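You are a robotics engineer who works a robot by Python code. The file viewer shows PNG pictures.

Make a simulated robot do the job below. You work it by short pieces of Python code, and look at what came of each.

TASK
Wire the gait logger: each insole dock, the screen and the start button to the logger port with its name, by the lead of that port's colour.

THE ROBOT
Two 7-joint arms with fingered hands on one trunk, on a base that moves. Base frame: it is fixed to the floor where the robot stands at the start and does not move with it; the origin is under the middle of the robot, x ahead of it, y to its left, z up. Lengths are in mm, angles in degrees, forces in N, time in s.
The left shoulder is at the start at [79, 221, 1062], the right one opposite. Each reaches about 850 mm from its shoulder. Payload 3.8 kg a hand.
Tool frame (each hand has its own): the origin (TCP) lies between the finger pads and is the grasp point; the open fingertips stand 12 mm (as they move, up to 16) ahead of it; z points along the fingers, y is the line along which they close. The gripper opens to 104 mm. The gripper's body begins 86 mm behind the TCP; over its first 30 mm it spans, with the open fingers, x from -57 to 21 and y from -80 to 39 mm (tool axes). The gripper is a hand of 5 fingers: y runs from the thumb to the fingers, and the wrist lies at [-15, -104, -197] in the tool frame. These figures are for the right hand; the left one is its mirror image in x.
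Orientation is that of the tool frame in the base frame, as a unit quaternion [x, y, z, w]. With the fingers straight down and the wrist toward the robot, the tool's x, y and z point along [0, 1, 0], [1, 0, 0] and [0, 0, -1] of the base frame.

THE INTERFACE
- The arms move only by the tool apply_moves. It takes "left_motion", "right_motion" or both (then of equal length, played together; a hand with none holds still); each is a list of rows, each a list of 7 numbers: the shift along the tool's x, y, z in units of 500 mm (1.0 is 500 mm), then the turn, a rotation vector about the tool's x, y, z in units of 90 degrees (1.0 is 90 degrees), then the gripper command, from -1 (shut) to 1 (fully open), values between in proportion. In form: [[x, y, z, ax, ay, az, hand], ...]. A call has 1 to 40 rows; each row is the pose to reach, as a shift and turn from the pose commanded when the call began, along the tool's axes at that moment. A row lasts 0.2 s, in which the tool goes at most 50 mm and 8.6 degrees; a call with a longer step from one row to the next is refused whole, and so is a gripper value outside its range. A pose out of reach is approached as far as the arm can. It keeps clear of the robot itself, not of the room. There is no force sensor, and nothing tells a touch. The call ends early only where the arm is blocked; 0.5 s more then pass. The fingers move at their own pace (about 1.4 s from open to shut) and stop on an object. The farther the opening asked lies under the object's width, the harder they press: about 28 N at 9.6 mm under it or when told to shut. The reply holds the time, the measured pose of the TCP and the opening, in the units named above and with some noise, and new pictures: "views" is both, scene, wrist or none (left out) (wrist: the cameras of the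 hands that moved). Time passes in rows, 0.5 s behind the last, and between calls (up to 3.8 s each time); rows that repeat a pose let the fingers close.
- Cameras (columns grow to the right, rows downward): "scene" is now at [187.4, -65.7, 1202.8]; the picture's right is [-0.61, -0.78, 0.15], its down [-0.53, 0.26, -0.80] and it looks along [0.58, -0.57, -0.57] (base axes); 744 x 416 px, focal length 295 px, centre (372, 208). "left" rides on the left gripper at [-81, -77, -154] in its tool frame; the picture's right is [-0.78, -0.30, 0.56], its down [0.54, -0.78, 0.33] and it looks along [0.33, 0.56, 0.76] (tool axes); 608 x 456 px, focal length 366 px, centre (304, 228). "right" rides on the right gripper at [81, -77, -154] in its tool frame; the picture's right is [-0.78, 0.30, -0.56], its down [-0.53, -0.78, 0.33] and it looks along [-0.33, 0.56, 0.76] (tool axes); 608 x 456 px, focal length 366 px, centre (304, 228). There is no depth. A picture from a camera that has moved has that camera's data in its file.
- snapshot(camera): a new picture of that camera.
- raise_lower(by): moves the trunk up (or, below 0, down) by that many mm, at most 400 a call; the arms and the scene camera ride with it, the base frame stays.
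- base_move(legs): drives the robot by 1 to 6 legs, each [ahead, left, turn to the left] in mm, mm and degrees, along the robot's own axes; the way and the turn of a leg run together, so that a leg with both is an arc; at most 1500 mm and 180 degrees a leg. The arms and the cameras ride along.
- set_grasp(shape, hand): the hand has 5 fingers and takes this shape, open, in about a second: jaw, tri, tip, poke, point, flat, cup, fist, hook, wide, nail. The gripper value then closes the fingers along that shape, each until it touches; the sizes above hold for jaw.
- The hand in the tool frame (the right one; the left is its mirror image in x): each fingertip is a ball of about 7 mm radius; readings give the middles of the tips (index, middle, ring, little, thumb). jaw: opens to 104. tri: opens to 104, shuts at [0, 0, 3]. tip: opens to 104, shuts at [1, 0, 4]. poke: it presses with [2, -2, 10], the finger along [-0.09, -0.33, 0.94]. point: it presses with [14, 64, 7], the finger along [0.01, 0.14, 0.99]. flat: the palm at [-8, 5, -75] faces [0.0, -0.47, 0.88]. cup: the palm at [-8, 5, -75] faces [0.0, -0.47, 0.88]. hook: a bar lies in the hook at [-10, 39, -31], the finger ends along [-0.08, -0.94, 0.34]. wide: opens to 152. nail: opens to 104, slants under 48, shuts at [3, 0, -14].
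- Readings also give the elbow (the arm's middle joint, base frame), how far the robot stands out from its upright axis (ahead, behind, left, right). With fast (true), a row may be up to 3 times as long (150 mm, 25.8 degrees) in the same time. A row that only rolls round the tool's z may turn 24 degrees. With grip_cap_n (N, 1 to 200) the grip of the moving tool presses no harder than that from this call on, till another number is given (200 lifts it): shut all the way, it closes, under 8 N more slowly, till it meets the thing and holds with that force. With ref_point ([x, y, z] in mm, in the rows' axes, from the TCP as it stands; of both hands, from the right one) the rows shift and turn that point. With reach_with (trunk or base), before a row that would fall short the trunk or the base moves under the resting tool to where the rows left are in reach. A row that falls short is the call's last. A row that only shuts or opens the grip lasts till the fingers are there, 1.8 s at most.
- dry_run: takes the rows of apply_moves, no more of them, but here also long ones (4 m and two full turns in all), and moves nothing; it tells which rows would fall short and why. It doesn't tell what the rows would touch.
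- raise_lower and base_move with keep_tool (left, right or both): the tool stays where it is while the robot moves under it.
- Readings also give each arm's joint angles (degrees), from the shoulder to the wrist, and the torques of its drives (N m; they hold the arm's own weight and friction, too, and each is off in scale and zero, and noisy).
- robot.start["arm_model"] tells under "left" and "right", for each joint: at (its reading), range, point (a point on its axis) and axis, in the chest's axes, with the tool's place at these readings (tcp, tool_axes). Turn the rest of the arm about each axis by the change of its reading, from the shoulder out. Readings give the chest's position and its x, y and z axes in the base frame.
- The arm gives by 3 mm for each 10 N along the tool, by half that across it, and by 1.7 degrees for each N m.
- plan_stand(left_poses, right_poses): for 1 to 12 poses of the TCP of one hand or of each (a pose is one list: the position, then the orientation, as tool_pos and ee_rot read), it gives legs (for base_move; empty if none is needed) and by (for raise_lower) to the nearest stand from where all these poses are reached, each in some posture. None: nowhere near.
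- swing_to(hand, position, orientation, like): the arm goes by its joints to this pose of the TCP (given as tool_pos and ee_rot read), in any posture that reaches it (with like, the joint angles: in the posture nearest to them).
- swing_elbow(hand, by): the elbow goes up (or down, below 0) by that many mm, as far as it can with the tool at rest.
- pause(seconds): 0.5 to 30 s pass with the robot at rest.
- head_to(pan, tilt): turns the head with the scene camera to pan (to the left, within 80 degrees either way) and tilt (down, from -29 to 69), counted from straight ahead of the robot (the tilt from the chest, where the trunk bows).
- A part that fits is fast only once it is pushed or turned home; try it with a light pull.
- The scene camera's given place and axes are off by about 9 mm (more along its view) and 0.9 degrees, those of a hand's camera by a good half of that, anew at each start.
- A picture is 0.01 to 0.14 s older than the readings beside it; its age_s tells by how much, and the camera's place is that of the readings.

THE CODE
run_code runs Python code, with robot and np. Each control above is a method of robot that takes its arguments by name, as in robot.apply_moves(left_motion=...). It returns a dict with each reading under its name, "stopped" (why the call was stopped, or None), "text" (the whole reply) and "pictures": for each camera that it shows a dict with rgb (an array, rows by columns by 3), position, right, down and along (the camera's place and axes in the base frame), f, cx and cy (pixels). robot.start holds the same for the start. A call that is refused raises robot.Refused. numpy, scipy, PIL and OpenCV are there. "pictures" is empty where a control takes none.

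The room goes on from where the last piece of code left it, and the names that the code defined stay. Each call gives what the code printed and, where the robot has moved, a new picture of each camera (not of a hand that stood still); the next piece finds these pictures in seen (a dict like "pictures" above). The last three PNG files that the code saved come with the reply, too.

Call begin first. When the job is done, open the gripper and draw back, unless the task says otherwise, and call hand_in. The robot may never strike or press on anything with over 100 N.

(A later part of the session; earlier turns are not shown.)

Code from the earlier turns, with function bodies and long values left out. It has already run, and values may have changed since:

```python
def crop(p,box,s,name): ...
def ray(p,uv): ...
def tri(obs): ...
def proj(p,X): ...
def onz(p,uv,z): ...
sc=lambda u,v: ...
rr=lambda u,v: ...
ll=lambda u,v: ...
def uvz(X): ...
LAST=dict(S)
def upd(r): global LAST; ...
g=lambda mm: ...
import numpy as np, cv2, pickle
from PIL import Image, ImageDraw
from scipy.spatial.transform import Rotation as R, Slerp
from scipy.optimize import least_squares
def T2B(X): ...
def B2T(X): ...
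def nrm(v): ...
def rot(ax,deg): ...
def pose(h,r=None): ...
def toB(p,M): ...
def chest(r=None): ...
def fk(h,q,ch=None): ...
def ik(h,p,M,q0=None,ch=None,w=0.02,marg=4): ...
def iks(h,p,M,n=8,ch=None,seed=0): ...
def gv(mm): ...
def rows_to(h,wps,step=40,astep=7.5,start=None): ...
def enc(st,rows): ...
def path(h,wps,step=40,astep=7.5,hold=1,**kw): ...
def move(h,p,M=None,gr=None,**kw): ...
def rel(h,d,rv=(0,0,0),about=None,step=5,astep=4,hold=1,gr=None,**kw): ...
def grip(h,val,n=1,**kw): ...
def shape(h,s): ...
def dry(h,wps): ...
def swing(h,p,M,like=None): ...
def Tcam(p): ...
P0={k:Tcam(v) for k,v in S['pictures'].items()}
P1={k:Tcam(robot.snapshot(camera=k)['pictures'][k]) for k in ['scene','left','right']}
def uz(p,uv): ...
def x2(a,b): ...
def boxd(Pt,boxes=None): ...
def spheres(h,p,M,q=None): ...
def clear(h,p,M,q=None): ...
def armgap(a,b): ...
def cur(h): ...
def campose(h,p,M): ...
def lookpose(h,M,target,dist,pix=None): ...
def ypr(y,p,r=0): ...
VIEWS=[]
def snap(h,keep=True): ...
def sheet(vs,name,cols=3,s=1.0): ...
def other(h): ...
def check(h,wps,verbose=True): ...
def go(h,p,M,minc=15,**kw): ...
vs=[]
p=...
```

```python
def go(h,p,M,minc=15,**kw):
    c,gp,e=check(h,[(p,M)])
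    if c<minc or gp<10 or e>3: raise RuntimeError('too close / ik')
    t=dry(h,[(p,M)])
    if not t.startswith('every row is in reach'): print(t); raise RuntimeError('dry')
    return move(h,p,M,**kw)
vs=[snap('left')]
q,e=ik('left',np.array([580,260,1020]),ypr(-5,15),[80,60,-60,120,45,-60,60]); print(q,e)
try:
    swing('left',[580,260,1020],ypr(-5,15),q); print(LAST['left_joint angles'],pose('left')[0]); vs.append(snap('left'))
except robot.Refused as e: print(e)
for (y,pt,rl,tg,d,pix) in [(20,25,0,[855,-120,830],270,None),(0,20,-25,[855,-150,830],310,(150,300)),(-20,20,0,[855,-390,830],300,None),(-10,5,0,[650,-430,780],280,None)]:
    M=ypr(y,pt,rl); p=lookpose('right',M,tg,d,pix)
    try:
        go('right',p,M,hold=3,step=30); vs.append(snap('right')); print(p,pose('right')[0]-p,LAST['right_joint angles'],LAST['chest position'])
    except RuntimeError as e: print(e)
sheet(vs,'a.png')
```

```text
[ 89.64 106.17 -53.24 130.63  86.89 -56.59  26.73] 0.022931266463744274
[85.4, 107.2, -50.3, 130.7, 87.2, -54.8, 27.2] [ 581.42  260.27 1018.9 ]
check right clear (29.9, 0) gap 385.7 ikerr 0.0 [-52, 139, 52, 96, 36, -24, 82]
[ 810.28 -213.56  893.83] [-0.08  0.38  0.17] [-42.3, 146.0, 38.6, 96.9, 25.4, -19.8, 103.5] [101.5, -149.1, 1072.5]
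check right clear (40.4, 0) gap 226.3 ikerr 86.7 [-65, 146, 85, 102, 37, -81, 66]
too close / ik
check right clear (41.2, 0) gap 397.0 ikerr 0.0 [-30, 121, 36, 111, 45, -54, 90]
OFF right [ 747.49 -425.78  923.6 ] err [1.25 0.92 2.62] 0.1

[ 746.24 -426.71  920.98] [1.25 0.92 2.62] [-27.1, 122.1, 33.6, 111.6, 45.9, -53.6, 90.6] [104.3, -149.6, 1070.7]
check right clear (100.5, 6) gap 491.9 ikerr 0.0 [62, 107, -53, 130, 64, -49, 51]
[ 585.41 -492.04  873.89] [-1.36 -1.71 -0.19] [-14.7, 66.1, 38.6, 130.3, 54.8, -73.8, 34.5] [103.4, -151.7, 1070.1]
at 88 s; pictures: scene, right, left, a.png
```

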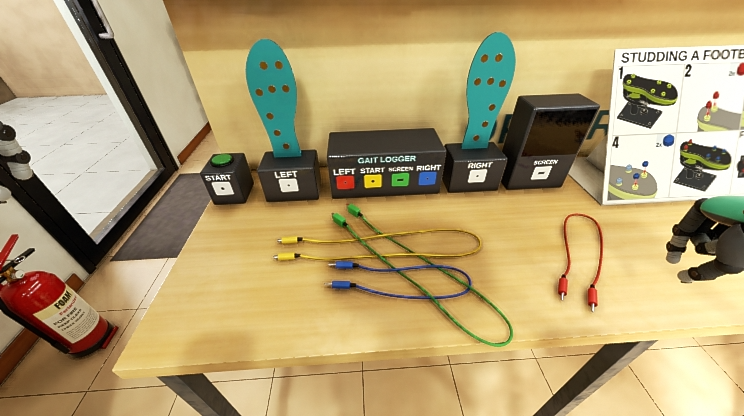

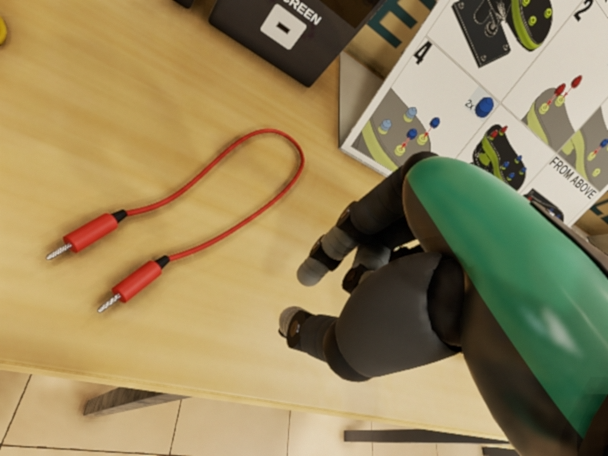

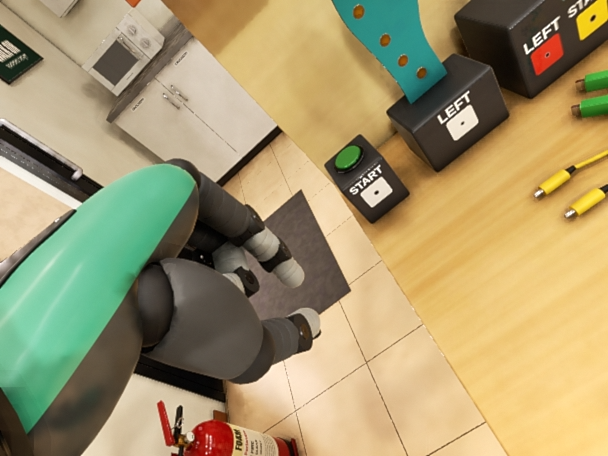

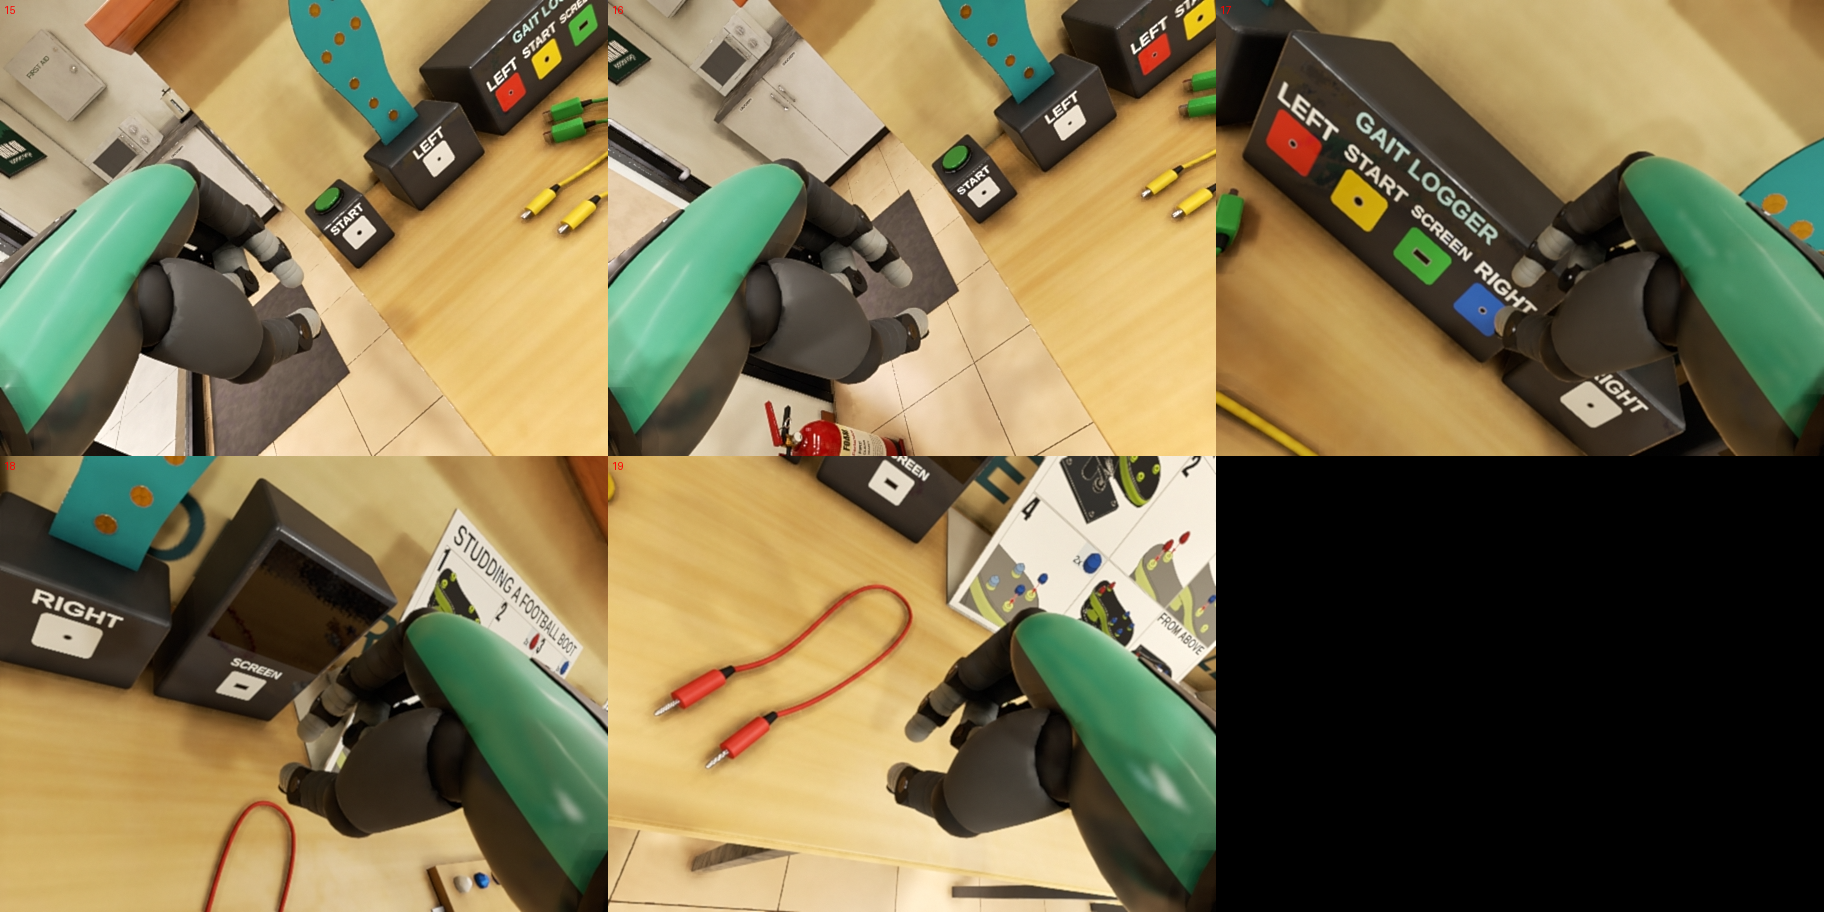

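```python
lib4=r'''
from scipy import ndimage as ndi
PCOL={'dSTART':'w','dLEFT':'w','red':'r','yel':'y','grn':'g','blu':'b','dRIGHT':'w','dSCREEN':'w'}
def chan(rgb,c):
    f=rgb.astype(float); r_,g_,b_=f[...,0],f[...,1],f[...,2]
    return {'w':np.minimum(np.minimum(r_,g_),b_),'r':r_-0.5*g_-0.3*b_,'y':np.minimum(r_,g_)-0.7*b_,'g':g_-0.4*r_-0.3*b_,'b':b_-0.5*r_}[c]
def detect(v,name,X,cam=None,maxd=30):
    cam=cam or v; X=np.array(X,float)
    if (X-cam['position'])@cam['along']<50: return None
    uv=proj(cam,X); H,W=v['rgb'].shape[:2]
    if not(8<uv[0]<W-8 and 8<uv[1]<H-8): return None
    c=PCOL[name]; ch=chan(v['rgb'],c); thr={'w':110,'r':70,'y':70,'g':55,'b':70}[c]
    m=ch>thr; lab,n=ndi.label(m); best=None
    quad=proj(cam,X+np.array([[0,19,19],[0,-19,19],[0,-19,-19],[0,19,-19]])); A=abs(cv2.contourArea(quad.astype(np.float32)))
    for i,sl in enumerate(ndi.find_objects(lab)):
        mm=lab==i+1 if (sl[0].stop-sl[0].start)*(sl[1].stop-sl[1].start)>A*.5 else None
        if mm is None: continue
        fl=ndi.binary_fill_holes(mm); fl=ndi.binary_opening(fl,iterations=2)
        if not .6*A<fl.sum()<1.5*A: continue
        cy,cx=ndi.center_of_mass(fl); d=np.hypot(cx-uv[0],cy-uv[1])
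        if d<maxd and (best is None or d<best[0]): best=(d,fl,(cx+.5,cy+.5))
    if best is None: return None
    _,fl,cen=best; quad=quad-uv+np.array(cen)
    lum=v['rgb'].astype(float)@[.3,.5,.2] if c in 'wy' else ch
    ys,xs=np.nonzero(fl)
    if xs.min()<2 or ys.min()<2 or xs.max()>W-3 or ys.max()>H-3: return None
    # edges by subpixel half-level crossing
    lines=[]; rms=[]
    for it in range(2):
      lines=[];rms=[]
      for k in range(4):
        a,b=quad[k],quad[(k+1)%4]; t=nrm(b-a); nn=np.array([-t[1],t[0]]); nn*=np.sign(nn@(a-np.array(cen))); pts=[]
        for s in np.linspace(.22,.78,14):
            o=a+(b-a)*s; ds=np.arange(-4,4.01,.2) if it==0 else np.arange(-2.6,2.61,.2); pp=o+ds[:,None]*nn
            pr=ndi.map_coordinates(lum,[pp[:,1]-.5,pp[:,0]-.5],order=1,mode='nearest'); hi=pr[:3].mean(); lo=pr.min()
            j=np.nonzero(pr<(hi+lo)/2)[0]
            if len(j) and j[0]>0 and hi-lo>15: j=j[0]; pts.append(o+nn*(ds[j-1]+.2*(pr[j-1]-(hi+lo)/2)/(pr[j-1]-pr[j])))
        if len(pts)<8: return None
        pts=np.array(pts); mu=pts.mean(0); _,_,Vt=np.linalg.svd(pts-mu); lines.append(np.r_[Vt[1],-Vt[1]@mu]); rms.append(np.std((pts-mu)@Vt[1]))
      qq=[np.cross(lines[k-1],lines[k]) for k in range(4)]; quad=np.array([x[:2]/x[2] for x in qq])
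    hq=np.c_[quad,np.ones(4)]; cc=np.cross(np.cross(hq[0],hq[2]),np.cross(hq[1],hq[3])); cc=cc[:2]/cc[2]
    inner=ndi.binary_erosion(fl,iterations=3); base=np.median(ch[inner]) if inner.any() else 0
    w=np.clip(base*.8-ch,0,None)*inner
    if w.sum()<=0: return None
    cy,cx=ndi.center_of_mass(w)
    return dict(hole=np.array([cx+.5,cy+.5]),quad=quad,cen=cc,rms=max(rms))
'''
open('lib4.py','w').write(lib4); exec(lib4)
PORT={'dSTART':[828,220,830],'dLEFT':[852,85,823],'red':[855,-35,825],'yel':[855,-94,827],'grn':[855,-152,828],'blu':[855,-210,828],'dRIGHT':[860,-325,828],'dSCREEN':[860,-455,828]}
DET={}
for v in VIEWS:
    for n,X in PORT.items():
        d=detect(v,n,X)
        if d is not None:
            DET[(v['id'],n)]=d; print(v['id'],n,d['hole'],d['cen']-d['hole'],round(d['rms'],2),d['hole']-proj(v,X))
```

```text
0 red [417.99 235.79] [-0.15 -0.02] 0.05 [-1.08  1.8 ]
0 yel [467.48 203.28] [-0.11 -0.18] 0.09 [-2.74  1.88]
0 grn [521.54 167.64] [-0.13 -0.19] 0.03 [-5.25  1.4 ]
0 blu [580.88 128.53] [-0.12 -0.18] 0.03 [-9.63  0.93]
1 dSTART [161.06 410.39] [ 0.26 -0.33] 0.05 [  8.39 -11.33]
1 red [409.9  250.55] [-0.   -0.31] 0.03 [-2.89  1.5 ]
2 dLEFT [255.81 402.34] [ 0.18 -0.41] 0.05 [-0.55 -2.35]
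2 red [382.59 275.02] [-0.12 -0.31] 0.05 [-1.88 -1.35]
2 yel [439.44 217.99] [-0.24 -0.03] 0.06 [-4.68  1.55]
2 grn [493.   164.11] [-0.14 -0.09] 0.02 [-8.82  3.93]
2 blu [543.76 113.2 ] [-0.33 -0.18] 0.02 [-14.68   6.53]
3 dLEFT [255.73 402.26] [ 0.05 -0.35] 0.05 [-0.56 -2.41]
3 red [382.7 275.1] [ 0.17 -0.39] 0.05 [-1.9  -1.37]
3 yel [439.66 218.11] [ 0.07 -0.21] 0.04 [-4.73  1.55]
3 grn [493.45 164.34] [-0.25 -0.17] 0.02 [-8.78  4.04]
3 blu [544.34 113.33] [-0.4  0. ] 0.02 [-14.68   6.55]
4 dLEFT [271.46 415.71] [ 0.1  -0.41] 0.07 [-1.47 -0.53]
4 red [395.34 289.89] [-0.14 -0.06] 0.05 [-2.65 -0.36]
4 yel [451.02 233.41] [-0.18 -0.11] 0.04 [-5.4   2.01]
4 grn [503.58 180.07] [-0.2 -0.1] 0.04 [-9.4   3.99]
4 blu [553.42 129.47] [-0.27 -0.15] 0.03 [-15.11   6.08]
5 red [400.8 277.2] [-0.21 -0.  ] 0.04 [-3.13 -2.53]
5 yel [432.77 224.89] [-0.22  0.06] 0.05 [-6.06  1.36]
5 grn [459.59 180.92] [-0.22 -0.02] 0.03 [-9.26  4.03]
5 blu [482.56 143.26] [-0.25  0.06] 0.03 [-12.87   6.02]
5 dRIGHT [517.19  86.07] [-0.12  0.2 ] 0.06 [-16.77  11.62]
5 dSCREEN [551.69  29.86] [-0.24  0.27] 0.05 [-20.78  12.24]
6 dLEFT [343.79 431.68] [ 0.07 -0.35] 0.04 [-4.63  2.88]
6 red [427.1  352.67] [-0.09 -0.31] 0.06 [-4.17 -0.38]
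6 yel [479.93 302.6 ] [-0.06 -0.32] 0.08 [-4.92 -2.02]
7 dLEFT [422.12 263.1 ] [ 0.08 -0.28] 0.09 [-1.03  5.65]
8 dSTART [331.77 379.57] [ 0.18 -0.35] 0.05 [ 1.49 -8.9 ]
8 dLEFT [480.25 256.92] [-0.16 -0.16] 0.09 [ 2.97 -1.26]
9 dLEFT [426.95 289.14] [-0.29 -0.06] 0.06 [ 3.12 -4.4 ]
9 red [488.07 211.44] [-0.29  0.02] 0.07 [-2.34 -0.42]
9 yel [511.53 181.58] [-0.27 -0.01] 0.06 [-6.06  2.47]
9 grn [531.89 155.7 ] [-0.3  -0.14] 0.05 [-9.4   4.12]
9 blu [549.73 133.07] [-0.3   0.04] 0.06 [-12.73   5.11]
9 dRIGHT [577.5   97.61] [-0.28  0.06] 0.14 [-15.8    8.27]
10 dLEFT [311.13 178.92] [-0.04 -0.1 ] 0.06 [ 1.4  -2.59]
10 red [387.24  96.86] [-0.02 -0.08] 0.09 [-0.28 -0.66]
10 yel [424.46  56.73] [-0.07 -0.05] 0.11 [-2.3   1.89]
11 blu [ 57.36 150.87] [ 0.34 -0.  ] 0.06 [9.5  1.74]
11 dRIGHT [163.54 210.3 ] [ 0.16 -0.11] 0.05 [ 0.32 -4.52]
11 dSCREEN [271.83 270.88] [ 0.08 -0.11] 0.08 [ 6.51 -6.06]
12 dRIGHT [ 63.77 151.69] [ 0.33 -0.05] 0.03 [ 1.44 -4.33]
12 dSCREEN [237.63 250.68] [ 0.17 -0.08] 0.06 [ 8.61 -6.07]
13 grn [ 69.44 124.64] [0.42 0.17] 0.06 [7.93 5.65]
13 blu [122.81 172.11] [0.42 0.14] 0.06 [10.3   4.72]
13 dRIGHT [223.21 261.37] [0.2  0.02] 0.11 [ 1.89 -4.5 ]
14 dLEFT [63.54 77.94] [0.36 0.15] 0.04 [-3.51  0.68]
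14 red [115.38 147.08] [0.3  0.22] 0.03 [-0.16  3.63]
14 yel [145.54 187.42] [0.27 0.16] 0.08 [2.19 5.93]
14 grn [179.6  232.94] [0.31 0.12] 0.04 [5.27 7.44]
14 blu [218.38 284.72] [0.28 0.03] 0.04 [8.73 7.13]
14 dRIGHT [306.87 402.88] [0.22 0.08] 0.07 [ 3.32 -4.67]
15 dSTART [359.49 232.78] [ 0.01 -0.09] 0.08 [-0.62 -2.9 ]
15 dLEFT [439.28 159.  ] [-0.27  0.05] 0.07 [ 2.   -1.48]
15 red [510.95  92.56] [-0.08  0.09] 0.08 [-0.35  0.3 ]
15 yel [546.99  59.26] [-0.27  0.09] 0.05 [-2.82  2.53]
15 grn [583.49  25.46] [-0.21  0.  ] 0.07 [-5.67  4.09]
16 dSTART [376.04 192.67] [-0.04 -0.19] 0.09 [ 0.03 -2.76]
16 dLEFT [462.   123.29] [-0.14 -0.04] 0.07 [2.58 0.5 ]
16 red [546.76  54.75] [-0.24  0.16] 0.07 [-0.32  1.97]
17 red [ 76.94 143.84] [0.46 0.05] 0.05 [0.64 5.11]
17 yel [142.44 201.42] [0.43 0.15] 0.11 [2.3  5.01]
17 grn [205.57 256.93] [ 0.44 -0.  ] 0.07 [3.71 3.29]
17 dRIGHT [374.55 405.44] [ 0.09 -0.18] 0.09 [ -5.91 -11.89]
18 dRIGHT [ 67.62 181.44] [ 0.15 -0.18] 0.08 [-3.18 -9.98]
18 dSCREEN [241.3 230.7] [ 0.05 -0.16] 0.07 [  3.32 -12.37]
19 dSCREEN [283.24  27.98] [0.1 0. ] 0.04 [ 5.33 -3.52]
at 88 s; pictures: none, as the robot has not moved
```

```python
lib5=r'''
NAMES=list(PCOL); DEV={'dSTART':0,'dLEFT':1,'red':2,'yel':2,'grn':2,'blu':2,'dRIGHT':3,'dSCREEN':4}
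def applyerr(v,e,dv=None,fs=0):
    C=np.c_[v['right'],v['down'],v['along']]; U,_,V=np.linalg.svd(C); C=U@V
    o=np.array(v['position'])+C@e[:3]; C=C@R.from_rotvec(np.radians(e[3:6])).as_matrix()
    if dv is not None:
        c0=v.get('tcp',o); Q=R.from_rotvec(np.radians(dv[3:6])).as_matrix(); o=c0+Q@(o-c0)+dv[:3]; C=Q@C
    return dict(position=o,right=C[:,0],down=C[:,1],along=C[:,2],f=v['f']*(1+fs),cx=v['cx'],cy=v['cy'],rgb=v['rgb'],cam=v.get('cam'),id=v.get('id'))
def platepts(X,yaw,w,hh):
    t=np.array([-np.sin(np.radians(yaw)),np.cos(np.radians(yaw)),0]); z=np.array([0,0,1.])
    return np.array([X,X+t*w+z*hh,X-t*w+z*hh,X-t*w-z*hh,X+t*w-z*hh])
def bundle(ids,sp=0.4,sa=0.08,free_f=True):
    idx={i:k for k,i in enumerate(ids)}; obs=[(k,d) for k,d in DET.items() if k[0] in idx and d['rms']<0.15]
    for i in ids: VIEWS[i]['tcp']=pose(VIEWS[i]['cam'],VIEWS[i]['state'])[0]
    x0=np.r_[np.zeros(16),np.ravel([PORT[n] for n in NAMES]),np.zeros(5),19,19,np.zeros(6*len(ids))]
    def unpack(x): return {'left':x[:8],'right':x[8:16]},x[16:40].reshape(8,3),x[40:45],x[45:47],x[47:].reshape(-1,6)
    def f(x):
        E,PP,Y,wh,DV=unpack(x); res=[]
        cams={i:applyerr(VIEWS[i],E[VIEWS[i]['cam']],DV[idx[i]],E[VIEWS[i]['cam']][6]/100) for i in ids}
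        for (i,n),d in obs:
            uv=proj(cams[i],platepts(PP[NAMES.index(n)],Y[DEV[n]],*wh)); k1=E[VIEWS[i]['cam']][7]/100
            c=np.array([304,228.]); uv=c+(uv-c)*(1+k1*(((uv-c)/366.5)**2).sum(1))[:,None]
            res+=[(uv[0]-d['cen'])/.15,np.ravel((uv[1:]-uv[0])-(d['quad']-d['cen']))/.3]
        w=np.array([6,6,6,.7,.7,.7,2 if free_f else 1e-3,3 if free_f else 1e-3])
        return np.concatenate(res+[E['left']/w,E['right']/w,np.ravel(DV/np.array([sp]*3+[sa]*3))])
    s=least_squares(f,x0,loss='soft_l1',f_scale=2); E,PP,Y,wh,DV=unpack(s.x); sd=np.sqrt(np.diag(np.linalg.inv(s.jac.T@s.jac)))
    rr=s.fun[:10*len(obs)].reshape(-1,10); print('rms cen',np.sqrt((rr[:,:2]**2).mean())*.15,'corner',np.sqrt((rr[:,2:]**2).mean())*.3,'cost',s.cost)
    print(E,'\nsd',sd[:16]); print('yaw',Y,sd[40:45],'wh',wh)
    for k,n in enumerate(NAMES): print(n,PP[k],sd[16+3*k:19+3*k])
    print('view rms',np.sqrt((DV**2).mean(0)))
    return E,PP,Y,wh,DV
'''
open('lib5.py','w').write(lib5); exec(lib5)
ids=[v['id'] for v in VIEWS]
out=bundle(ids); print(out[4])
out0=bundle(ids,free_f=False)
```

```text
rms cen 0.05776196329115129 corner 0.14329637224515956 cost 104.90307570444746
{'left': array([ 5.67, -1.57, -3.81, -0.06,  0.05, -0.26,  0.09, -0.17]), 'right': array([-0.62,  2.35,  0.55,  0.37, -0.05,  0.05,  0.29, -0.14])} 
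sd [0.87 0.9  0.88 0.07 0.08 0.05 0.31 0.13 0.99 0.98 1.1  0.11 0.1  0.06 0.36 0.22]
yaw [3.83 3.82 3.59 3.45 3.17] [0.31 0.18 0.11 0.2  0.3 ] wh [18.36 16.49]
dSTART [836.46 212.58 823.84] [0.69 0.66 1.07]
dLEFT [844.57  77.87 824.32] [0.48 0.59 1.01]
red [852.25 -40.04 824.29] [0.47 0.56 0.98]
yel [855.99 -98.06 824.24] [0.47 0.54 0.98]
grn [ 859.65 -156.06  824.33] [0.48 0.54 0.99]
blu [ 863.26 -214.08  824.42] [0.5  0.54 0.99]
dRIGHT [ 870.09 -321.82  824.41] [0.56 0.56 1.01]
dSCREEN [ 878.81 -461.51  824.47] [0.72 0.71 1.07]
view rms [0.33 0.46 0.38 0.05 0.03 0.05]
[[ 0.5  -0.14  0.06 -0.01 -0.07  0.01]
 [-0.45 -0.34  0.11  0.05  0.02 -0.03]
 [-0.14  0.12  0.21  0.    0.02  0.03]
 [ 0.    0.32  0.09 -0.06  0.   -0.04]
 [ 0.56 -0.84 -0.05  0.01 -0.01  0.04]
 [-0.22 -0.19  0.04  0.03  0.   -0.08]
 [-0.41  0.15 -0.17  0.04  0.04 -0.03]
 [ 0.16 -0.07  0.2  -0.02 -0.02  0.01]
 [ 0.54 -0.08 -0.08  0.01 -0.01  0.01]
 [-0.18  0.55 -0.25 -0.01  0.   -0.04]
 [ 0.05  0.41 -0.1   0.06  0.01  0.04]
 [ 0.19  0.35 -0.19  0.05 -0.02  0.02]
 [ 0.49  0.22 -0.04  0.04 -0.01 -0.02]
 [-0.34 -0.06 -0.78 -0.08  0.05  0.05]
 [ 0.05  1.03  0.04  0.03 -0.01  0.07]
 [ 0.15 -0.17 -0.33 -0.01  0.03  0.09]
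 [-0.19  0.24  0.26 -0.05 -0.03  0.02]
 [-0.54 -0.98  1.35 -0.12 -0.02 -0.01]
 [-0.23 -0.02 -0.18 -0.01  0.03  0.01]
 [ 0.11 -0.7   0.23 -0.01 -0.06 -0.15]]
rms cen 0.055581624352761996 corner 0.1466230185752895 cost 106.48290612115824
{'left': array([ 5.8 , -1.27, -3.56, -0.06,  0.05, -0.26,  0.  , -0.  ]), 'right': array([-0.89,  2.66,  1.44,  0.42, -0.06,  0.03,  0.  , -0.  ])} 
sd [0.84 0.79 0.48 0.07 0.06 0.05 0.   0.   0.88 0.88 0.57 0.1  0.09 0.06 0.   0.  ]
yaw [3.8  3.8  3.62 3.5  3.2 ] [0.31 0.18 0.1  0.2  0.3 ] wh [18.35 16.48]
dSTART [836.39 212.56 823.53] [0.69 0.64 0.97]
dLEFT [844.45  77.86 824.06] [0.45 0.58 0.93]
red [852.14 -39.97 824.  ] [0.42 0.55 0.9 ]
yel [855.9  -97.96 823.95] [0.43 0.52 0.9 ]
grn [ 859.61 -155.94  824.03] [0.45 0.5  0.9 ]
blu [ 863.27 -213.91  824.11] [0.48 0.49 0.9 ]
dRIGHT [ 870.18 -321.62  824.08] [0.55 0.49 0.91]
dSCREEN [ 879.07 -461.3   824.1 ] [0.71 0.64 0.96]
view rms [0.33 0.47 0.39 0.04 0.03 0.05]
at 88 s; pictures: none, as the robot has not moved
```

```python
E,PP,Y,wh,DV=out0
ang=np.degrees(np.arctan(-np.polyfit(PP[:,1],PP[:,0],1)[0])); print(ang)
Q=rot([0,0,1],-ang)
TH=np.radians(-23+ang); RT=R.from_euler('z',TH).as_matrix()
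for v in VIEWS+list(P0.values())+list(P1.values()):
    for k in ['position','right','down','along']: v[k]=Q@v[k]
PORT={n:Q@PP[k] for k,n in enumerate(NAMES)}; print(PORT)
DVS={i:np.r_[Q@DV[k,:3],Q@DV[k,3:]] for k,i in enumerate(ids)}
for i in ids: VIEWS[i]['tcp']=pose(VIEWS[i]['cam'],VIEWS[i]['state'])[0]
ERR={h:E[h][:6].copy() for h in E}
def cal(v):
    v=VIEWS[v] if isinstance(v,(int,np.integer)) else v
    return applyerr(v,ERR[v['cam']],DVS.get(v.get('id')))
def zoom(v,c,half=40,s=8,marks=(),grid=True):
    v=cal(v) if isinstance(v,(int,np.integer)) else v
    if len(c)==3: c=proj(v,c)
    x0,y0=int(round(c[0]-half)),int(round(c[1]-half))
    im=Image.fromarray(v['rgb']).crop((x0,y0,x0+2*half,y0+2*half)).resize((2*half*s,2*half*s),Image.BICUBIC); d=ImageDraw.Draw(im)
    if grid:
        for x in range((x0//10+1)*10,x0+2*half,10): d.line([((x-x0)*s,0),((x-x0)*s,8)],fill=(0,0,0)); d.text(((x-x0)*s+2,8),str(x),fill=(0,0,160))
        for y in range((y0//10+1)*10,y0+2*half,10): d.line([(0,(y-y0)*s),(8,(y-y0)*s)],fill=(0,0,0)); d.text((10,(y-y0)*s-4),str(y),fill=(0,0,160))
    for m in marks:
        m=np.atleast_2d(m); uv=(proj(v,m)-[x0,y0])*s if m.shape[1]==3 else (m-[x0,y0])*s
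        if len(uv)==1: a,b=uv[0]; d.line([(a-6,b),(a+6,b)],fill=(255,0,255)); d.line([(a,b-6),(a,b+6)],fill=(255,0,255))
        else: d.line([tuple(x) for x in uv],fill=(255,0,255))
    d.text((2*half*s-110,2*half*s-14),f"v{v.get('id')} {x0},{y0} x{s}",fill=(0,0,0))
    return np.array(im)
def tile(ims,name,cols=3):
    ims=list(ims)
    while len(ims)%cols: ims.append(np.zeros_like(ims[0]))
    Image.fromarray(np.vstack([np.hstack(ims[i:i+cols]) for i in range(0,len(ims),cols)])).save(name)
tile([zoom(19,(85,235),50,6),zoom(19,(135,283),50,6),zoom(10,(430,240),50,6),zoom(10,(570,160),50,6),zoom(4,(490,365),50,6),zoom(5,(512,318),50,6)],'a.png')
tile([zoom(4,PORT[n],30,10) for n in ['red','yel','grn','blu','dLEFT']]+[zoom(12,PORT['dSCREEN'],30,10)],'b.png')
print(pose('left')[0],pose('right')[0],B2T(LAST['robot x, y, heading'][:2]+[0]))
```

```text
3.6415425197964932
{'dSTART': array([848.2 , 159.  , 823.53]), 'dLEFT': array([847.69,  24.07, 824.06]), 'red': array([847.88, -94.01, 824.  ]), 'yel': array([ 847.95, -152.12,  823.95]), 'grn': array([ 847.97, -210.22,  824.03]), 'blu': array([ 847.94, -268.31,  824.11]), 'dRIGHT': array([ 848.  , -376.24,  824.08]), 'dSCREEN': array([ 848. , -516.2,  824.1])}
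[ 595.39  222.54 1019.9 ] [ 551.51 -529.84  873.7 ] [ 106.55 -108.09    0.  ]
at 88 s; pictures: a.png, b.png
```

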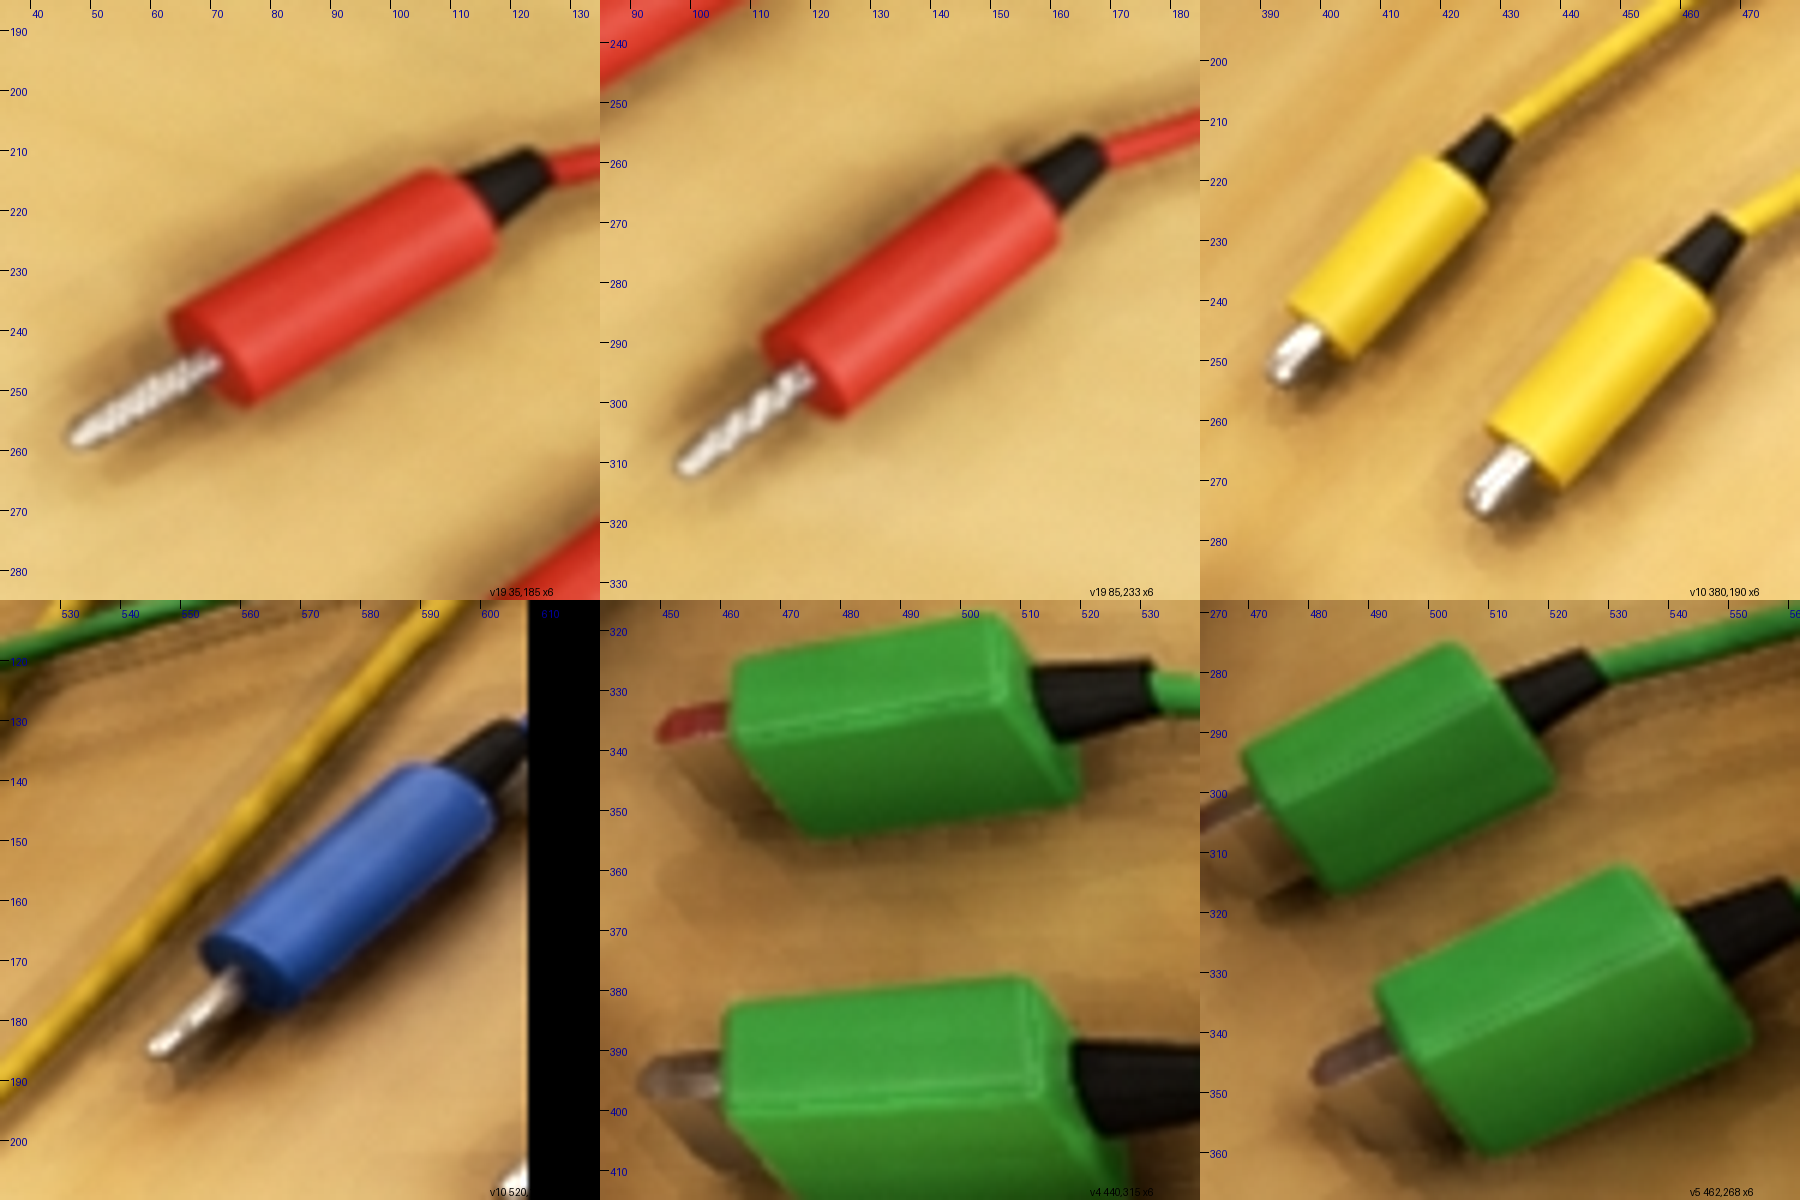

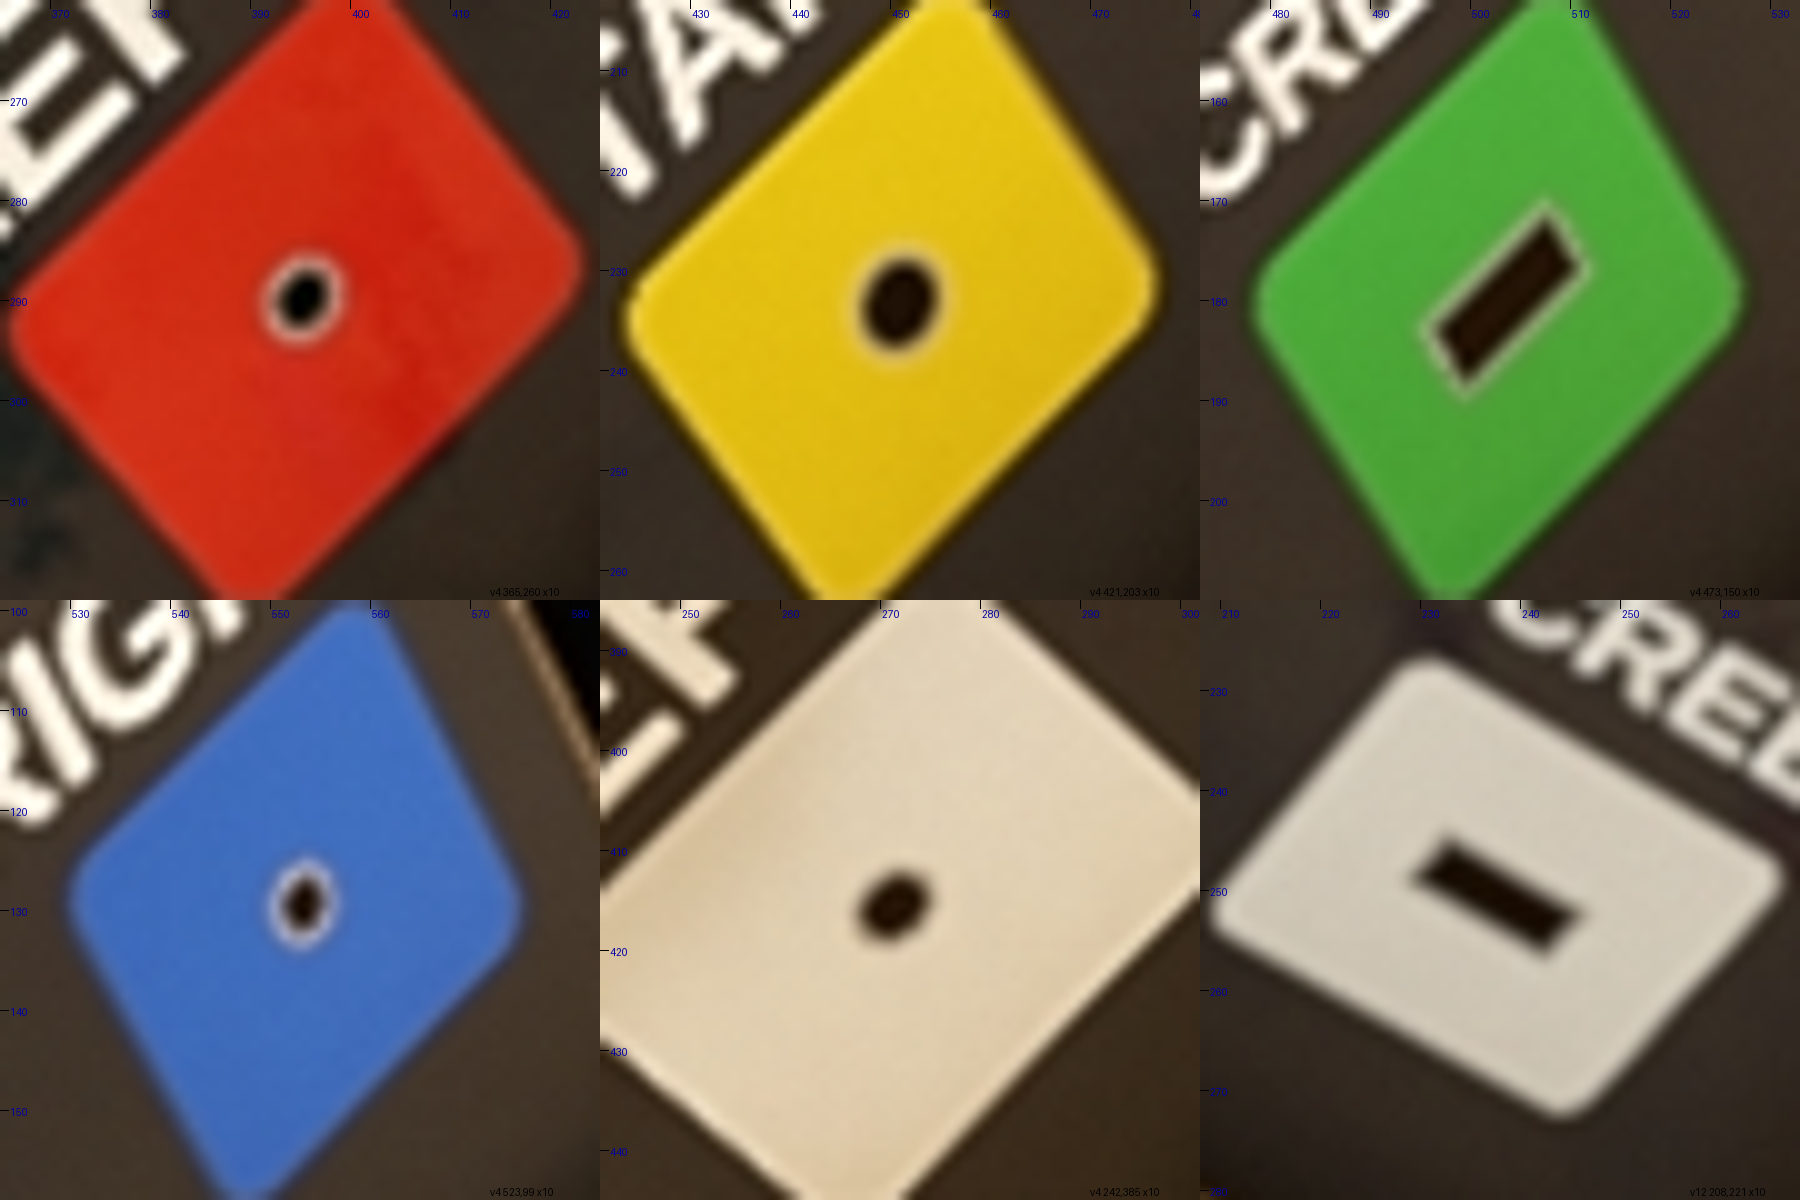

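```python
def t2(*a): return tri([(cal(i),uv) for i,uv in a])
def onu(p,uv,u):
    o,d=ray(p,uv);return o+d*(u-o[0])/d[0]
# slot size
for uv in [(507.6,171.3),(511.2,176.6),(499.6,188.8),(496,183.2)]: print('slot',onu(cal(4),uv,848)-PORT['grn'])
gA=t2((4,(462,338.5)),(5,(475,302)));print(gA)
gB=t2((4,(460.5,399.5)),(5,(498,345)));print(gB)
tile([zoom(i,X,36,8) for X in (gA[0]+[-8,-12,-8],gB[0]+[-8,-12,-8]) for i in (2,5,9)],'a.png')
tile([zoom(i,X,36,8) for X in (gA[0]+[-8,-12,-8],) for i in (0,1,6,10,14,17)],'b.png')
tile([zoom(i,[848,-62,775],30,10,marks=[[[848,-30,775],[848,-120,775]]]) for i in (1,2,4,5,6,17)],'c.png')
```

```text
slot [ 0.03 -6.69  2.62]
slot [ 0.03 -7.04 -2.83]
slot [ 0.03  6.38 -3.08]
slot [0.03 6.51 2.52]
(array([801.97, -96.4 , 797.49]), array([0.35, 0.35]))
(array([776.78, -67.4 , 795.92]), array([0.38, 0.38]))
at 88 s; pictures: a.png, b.png, c.png
```

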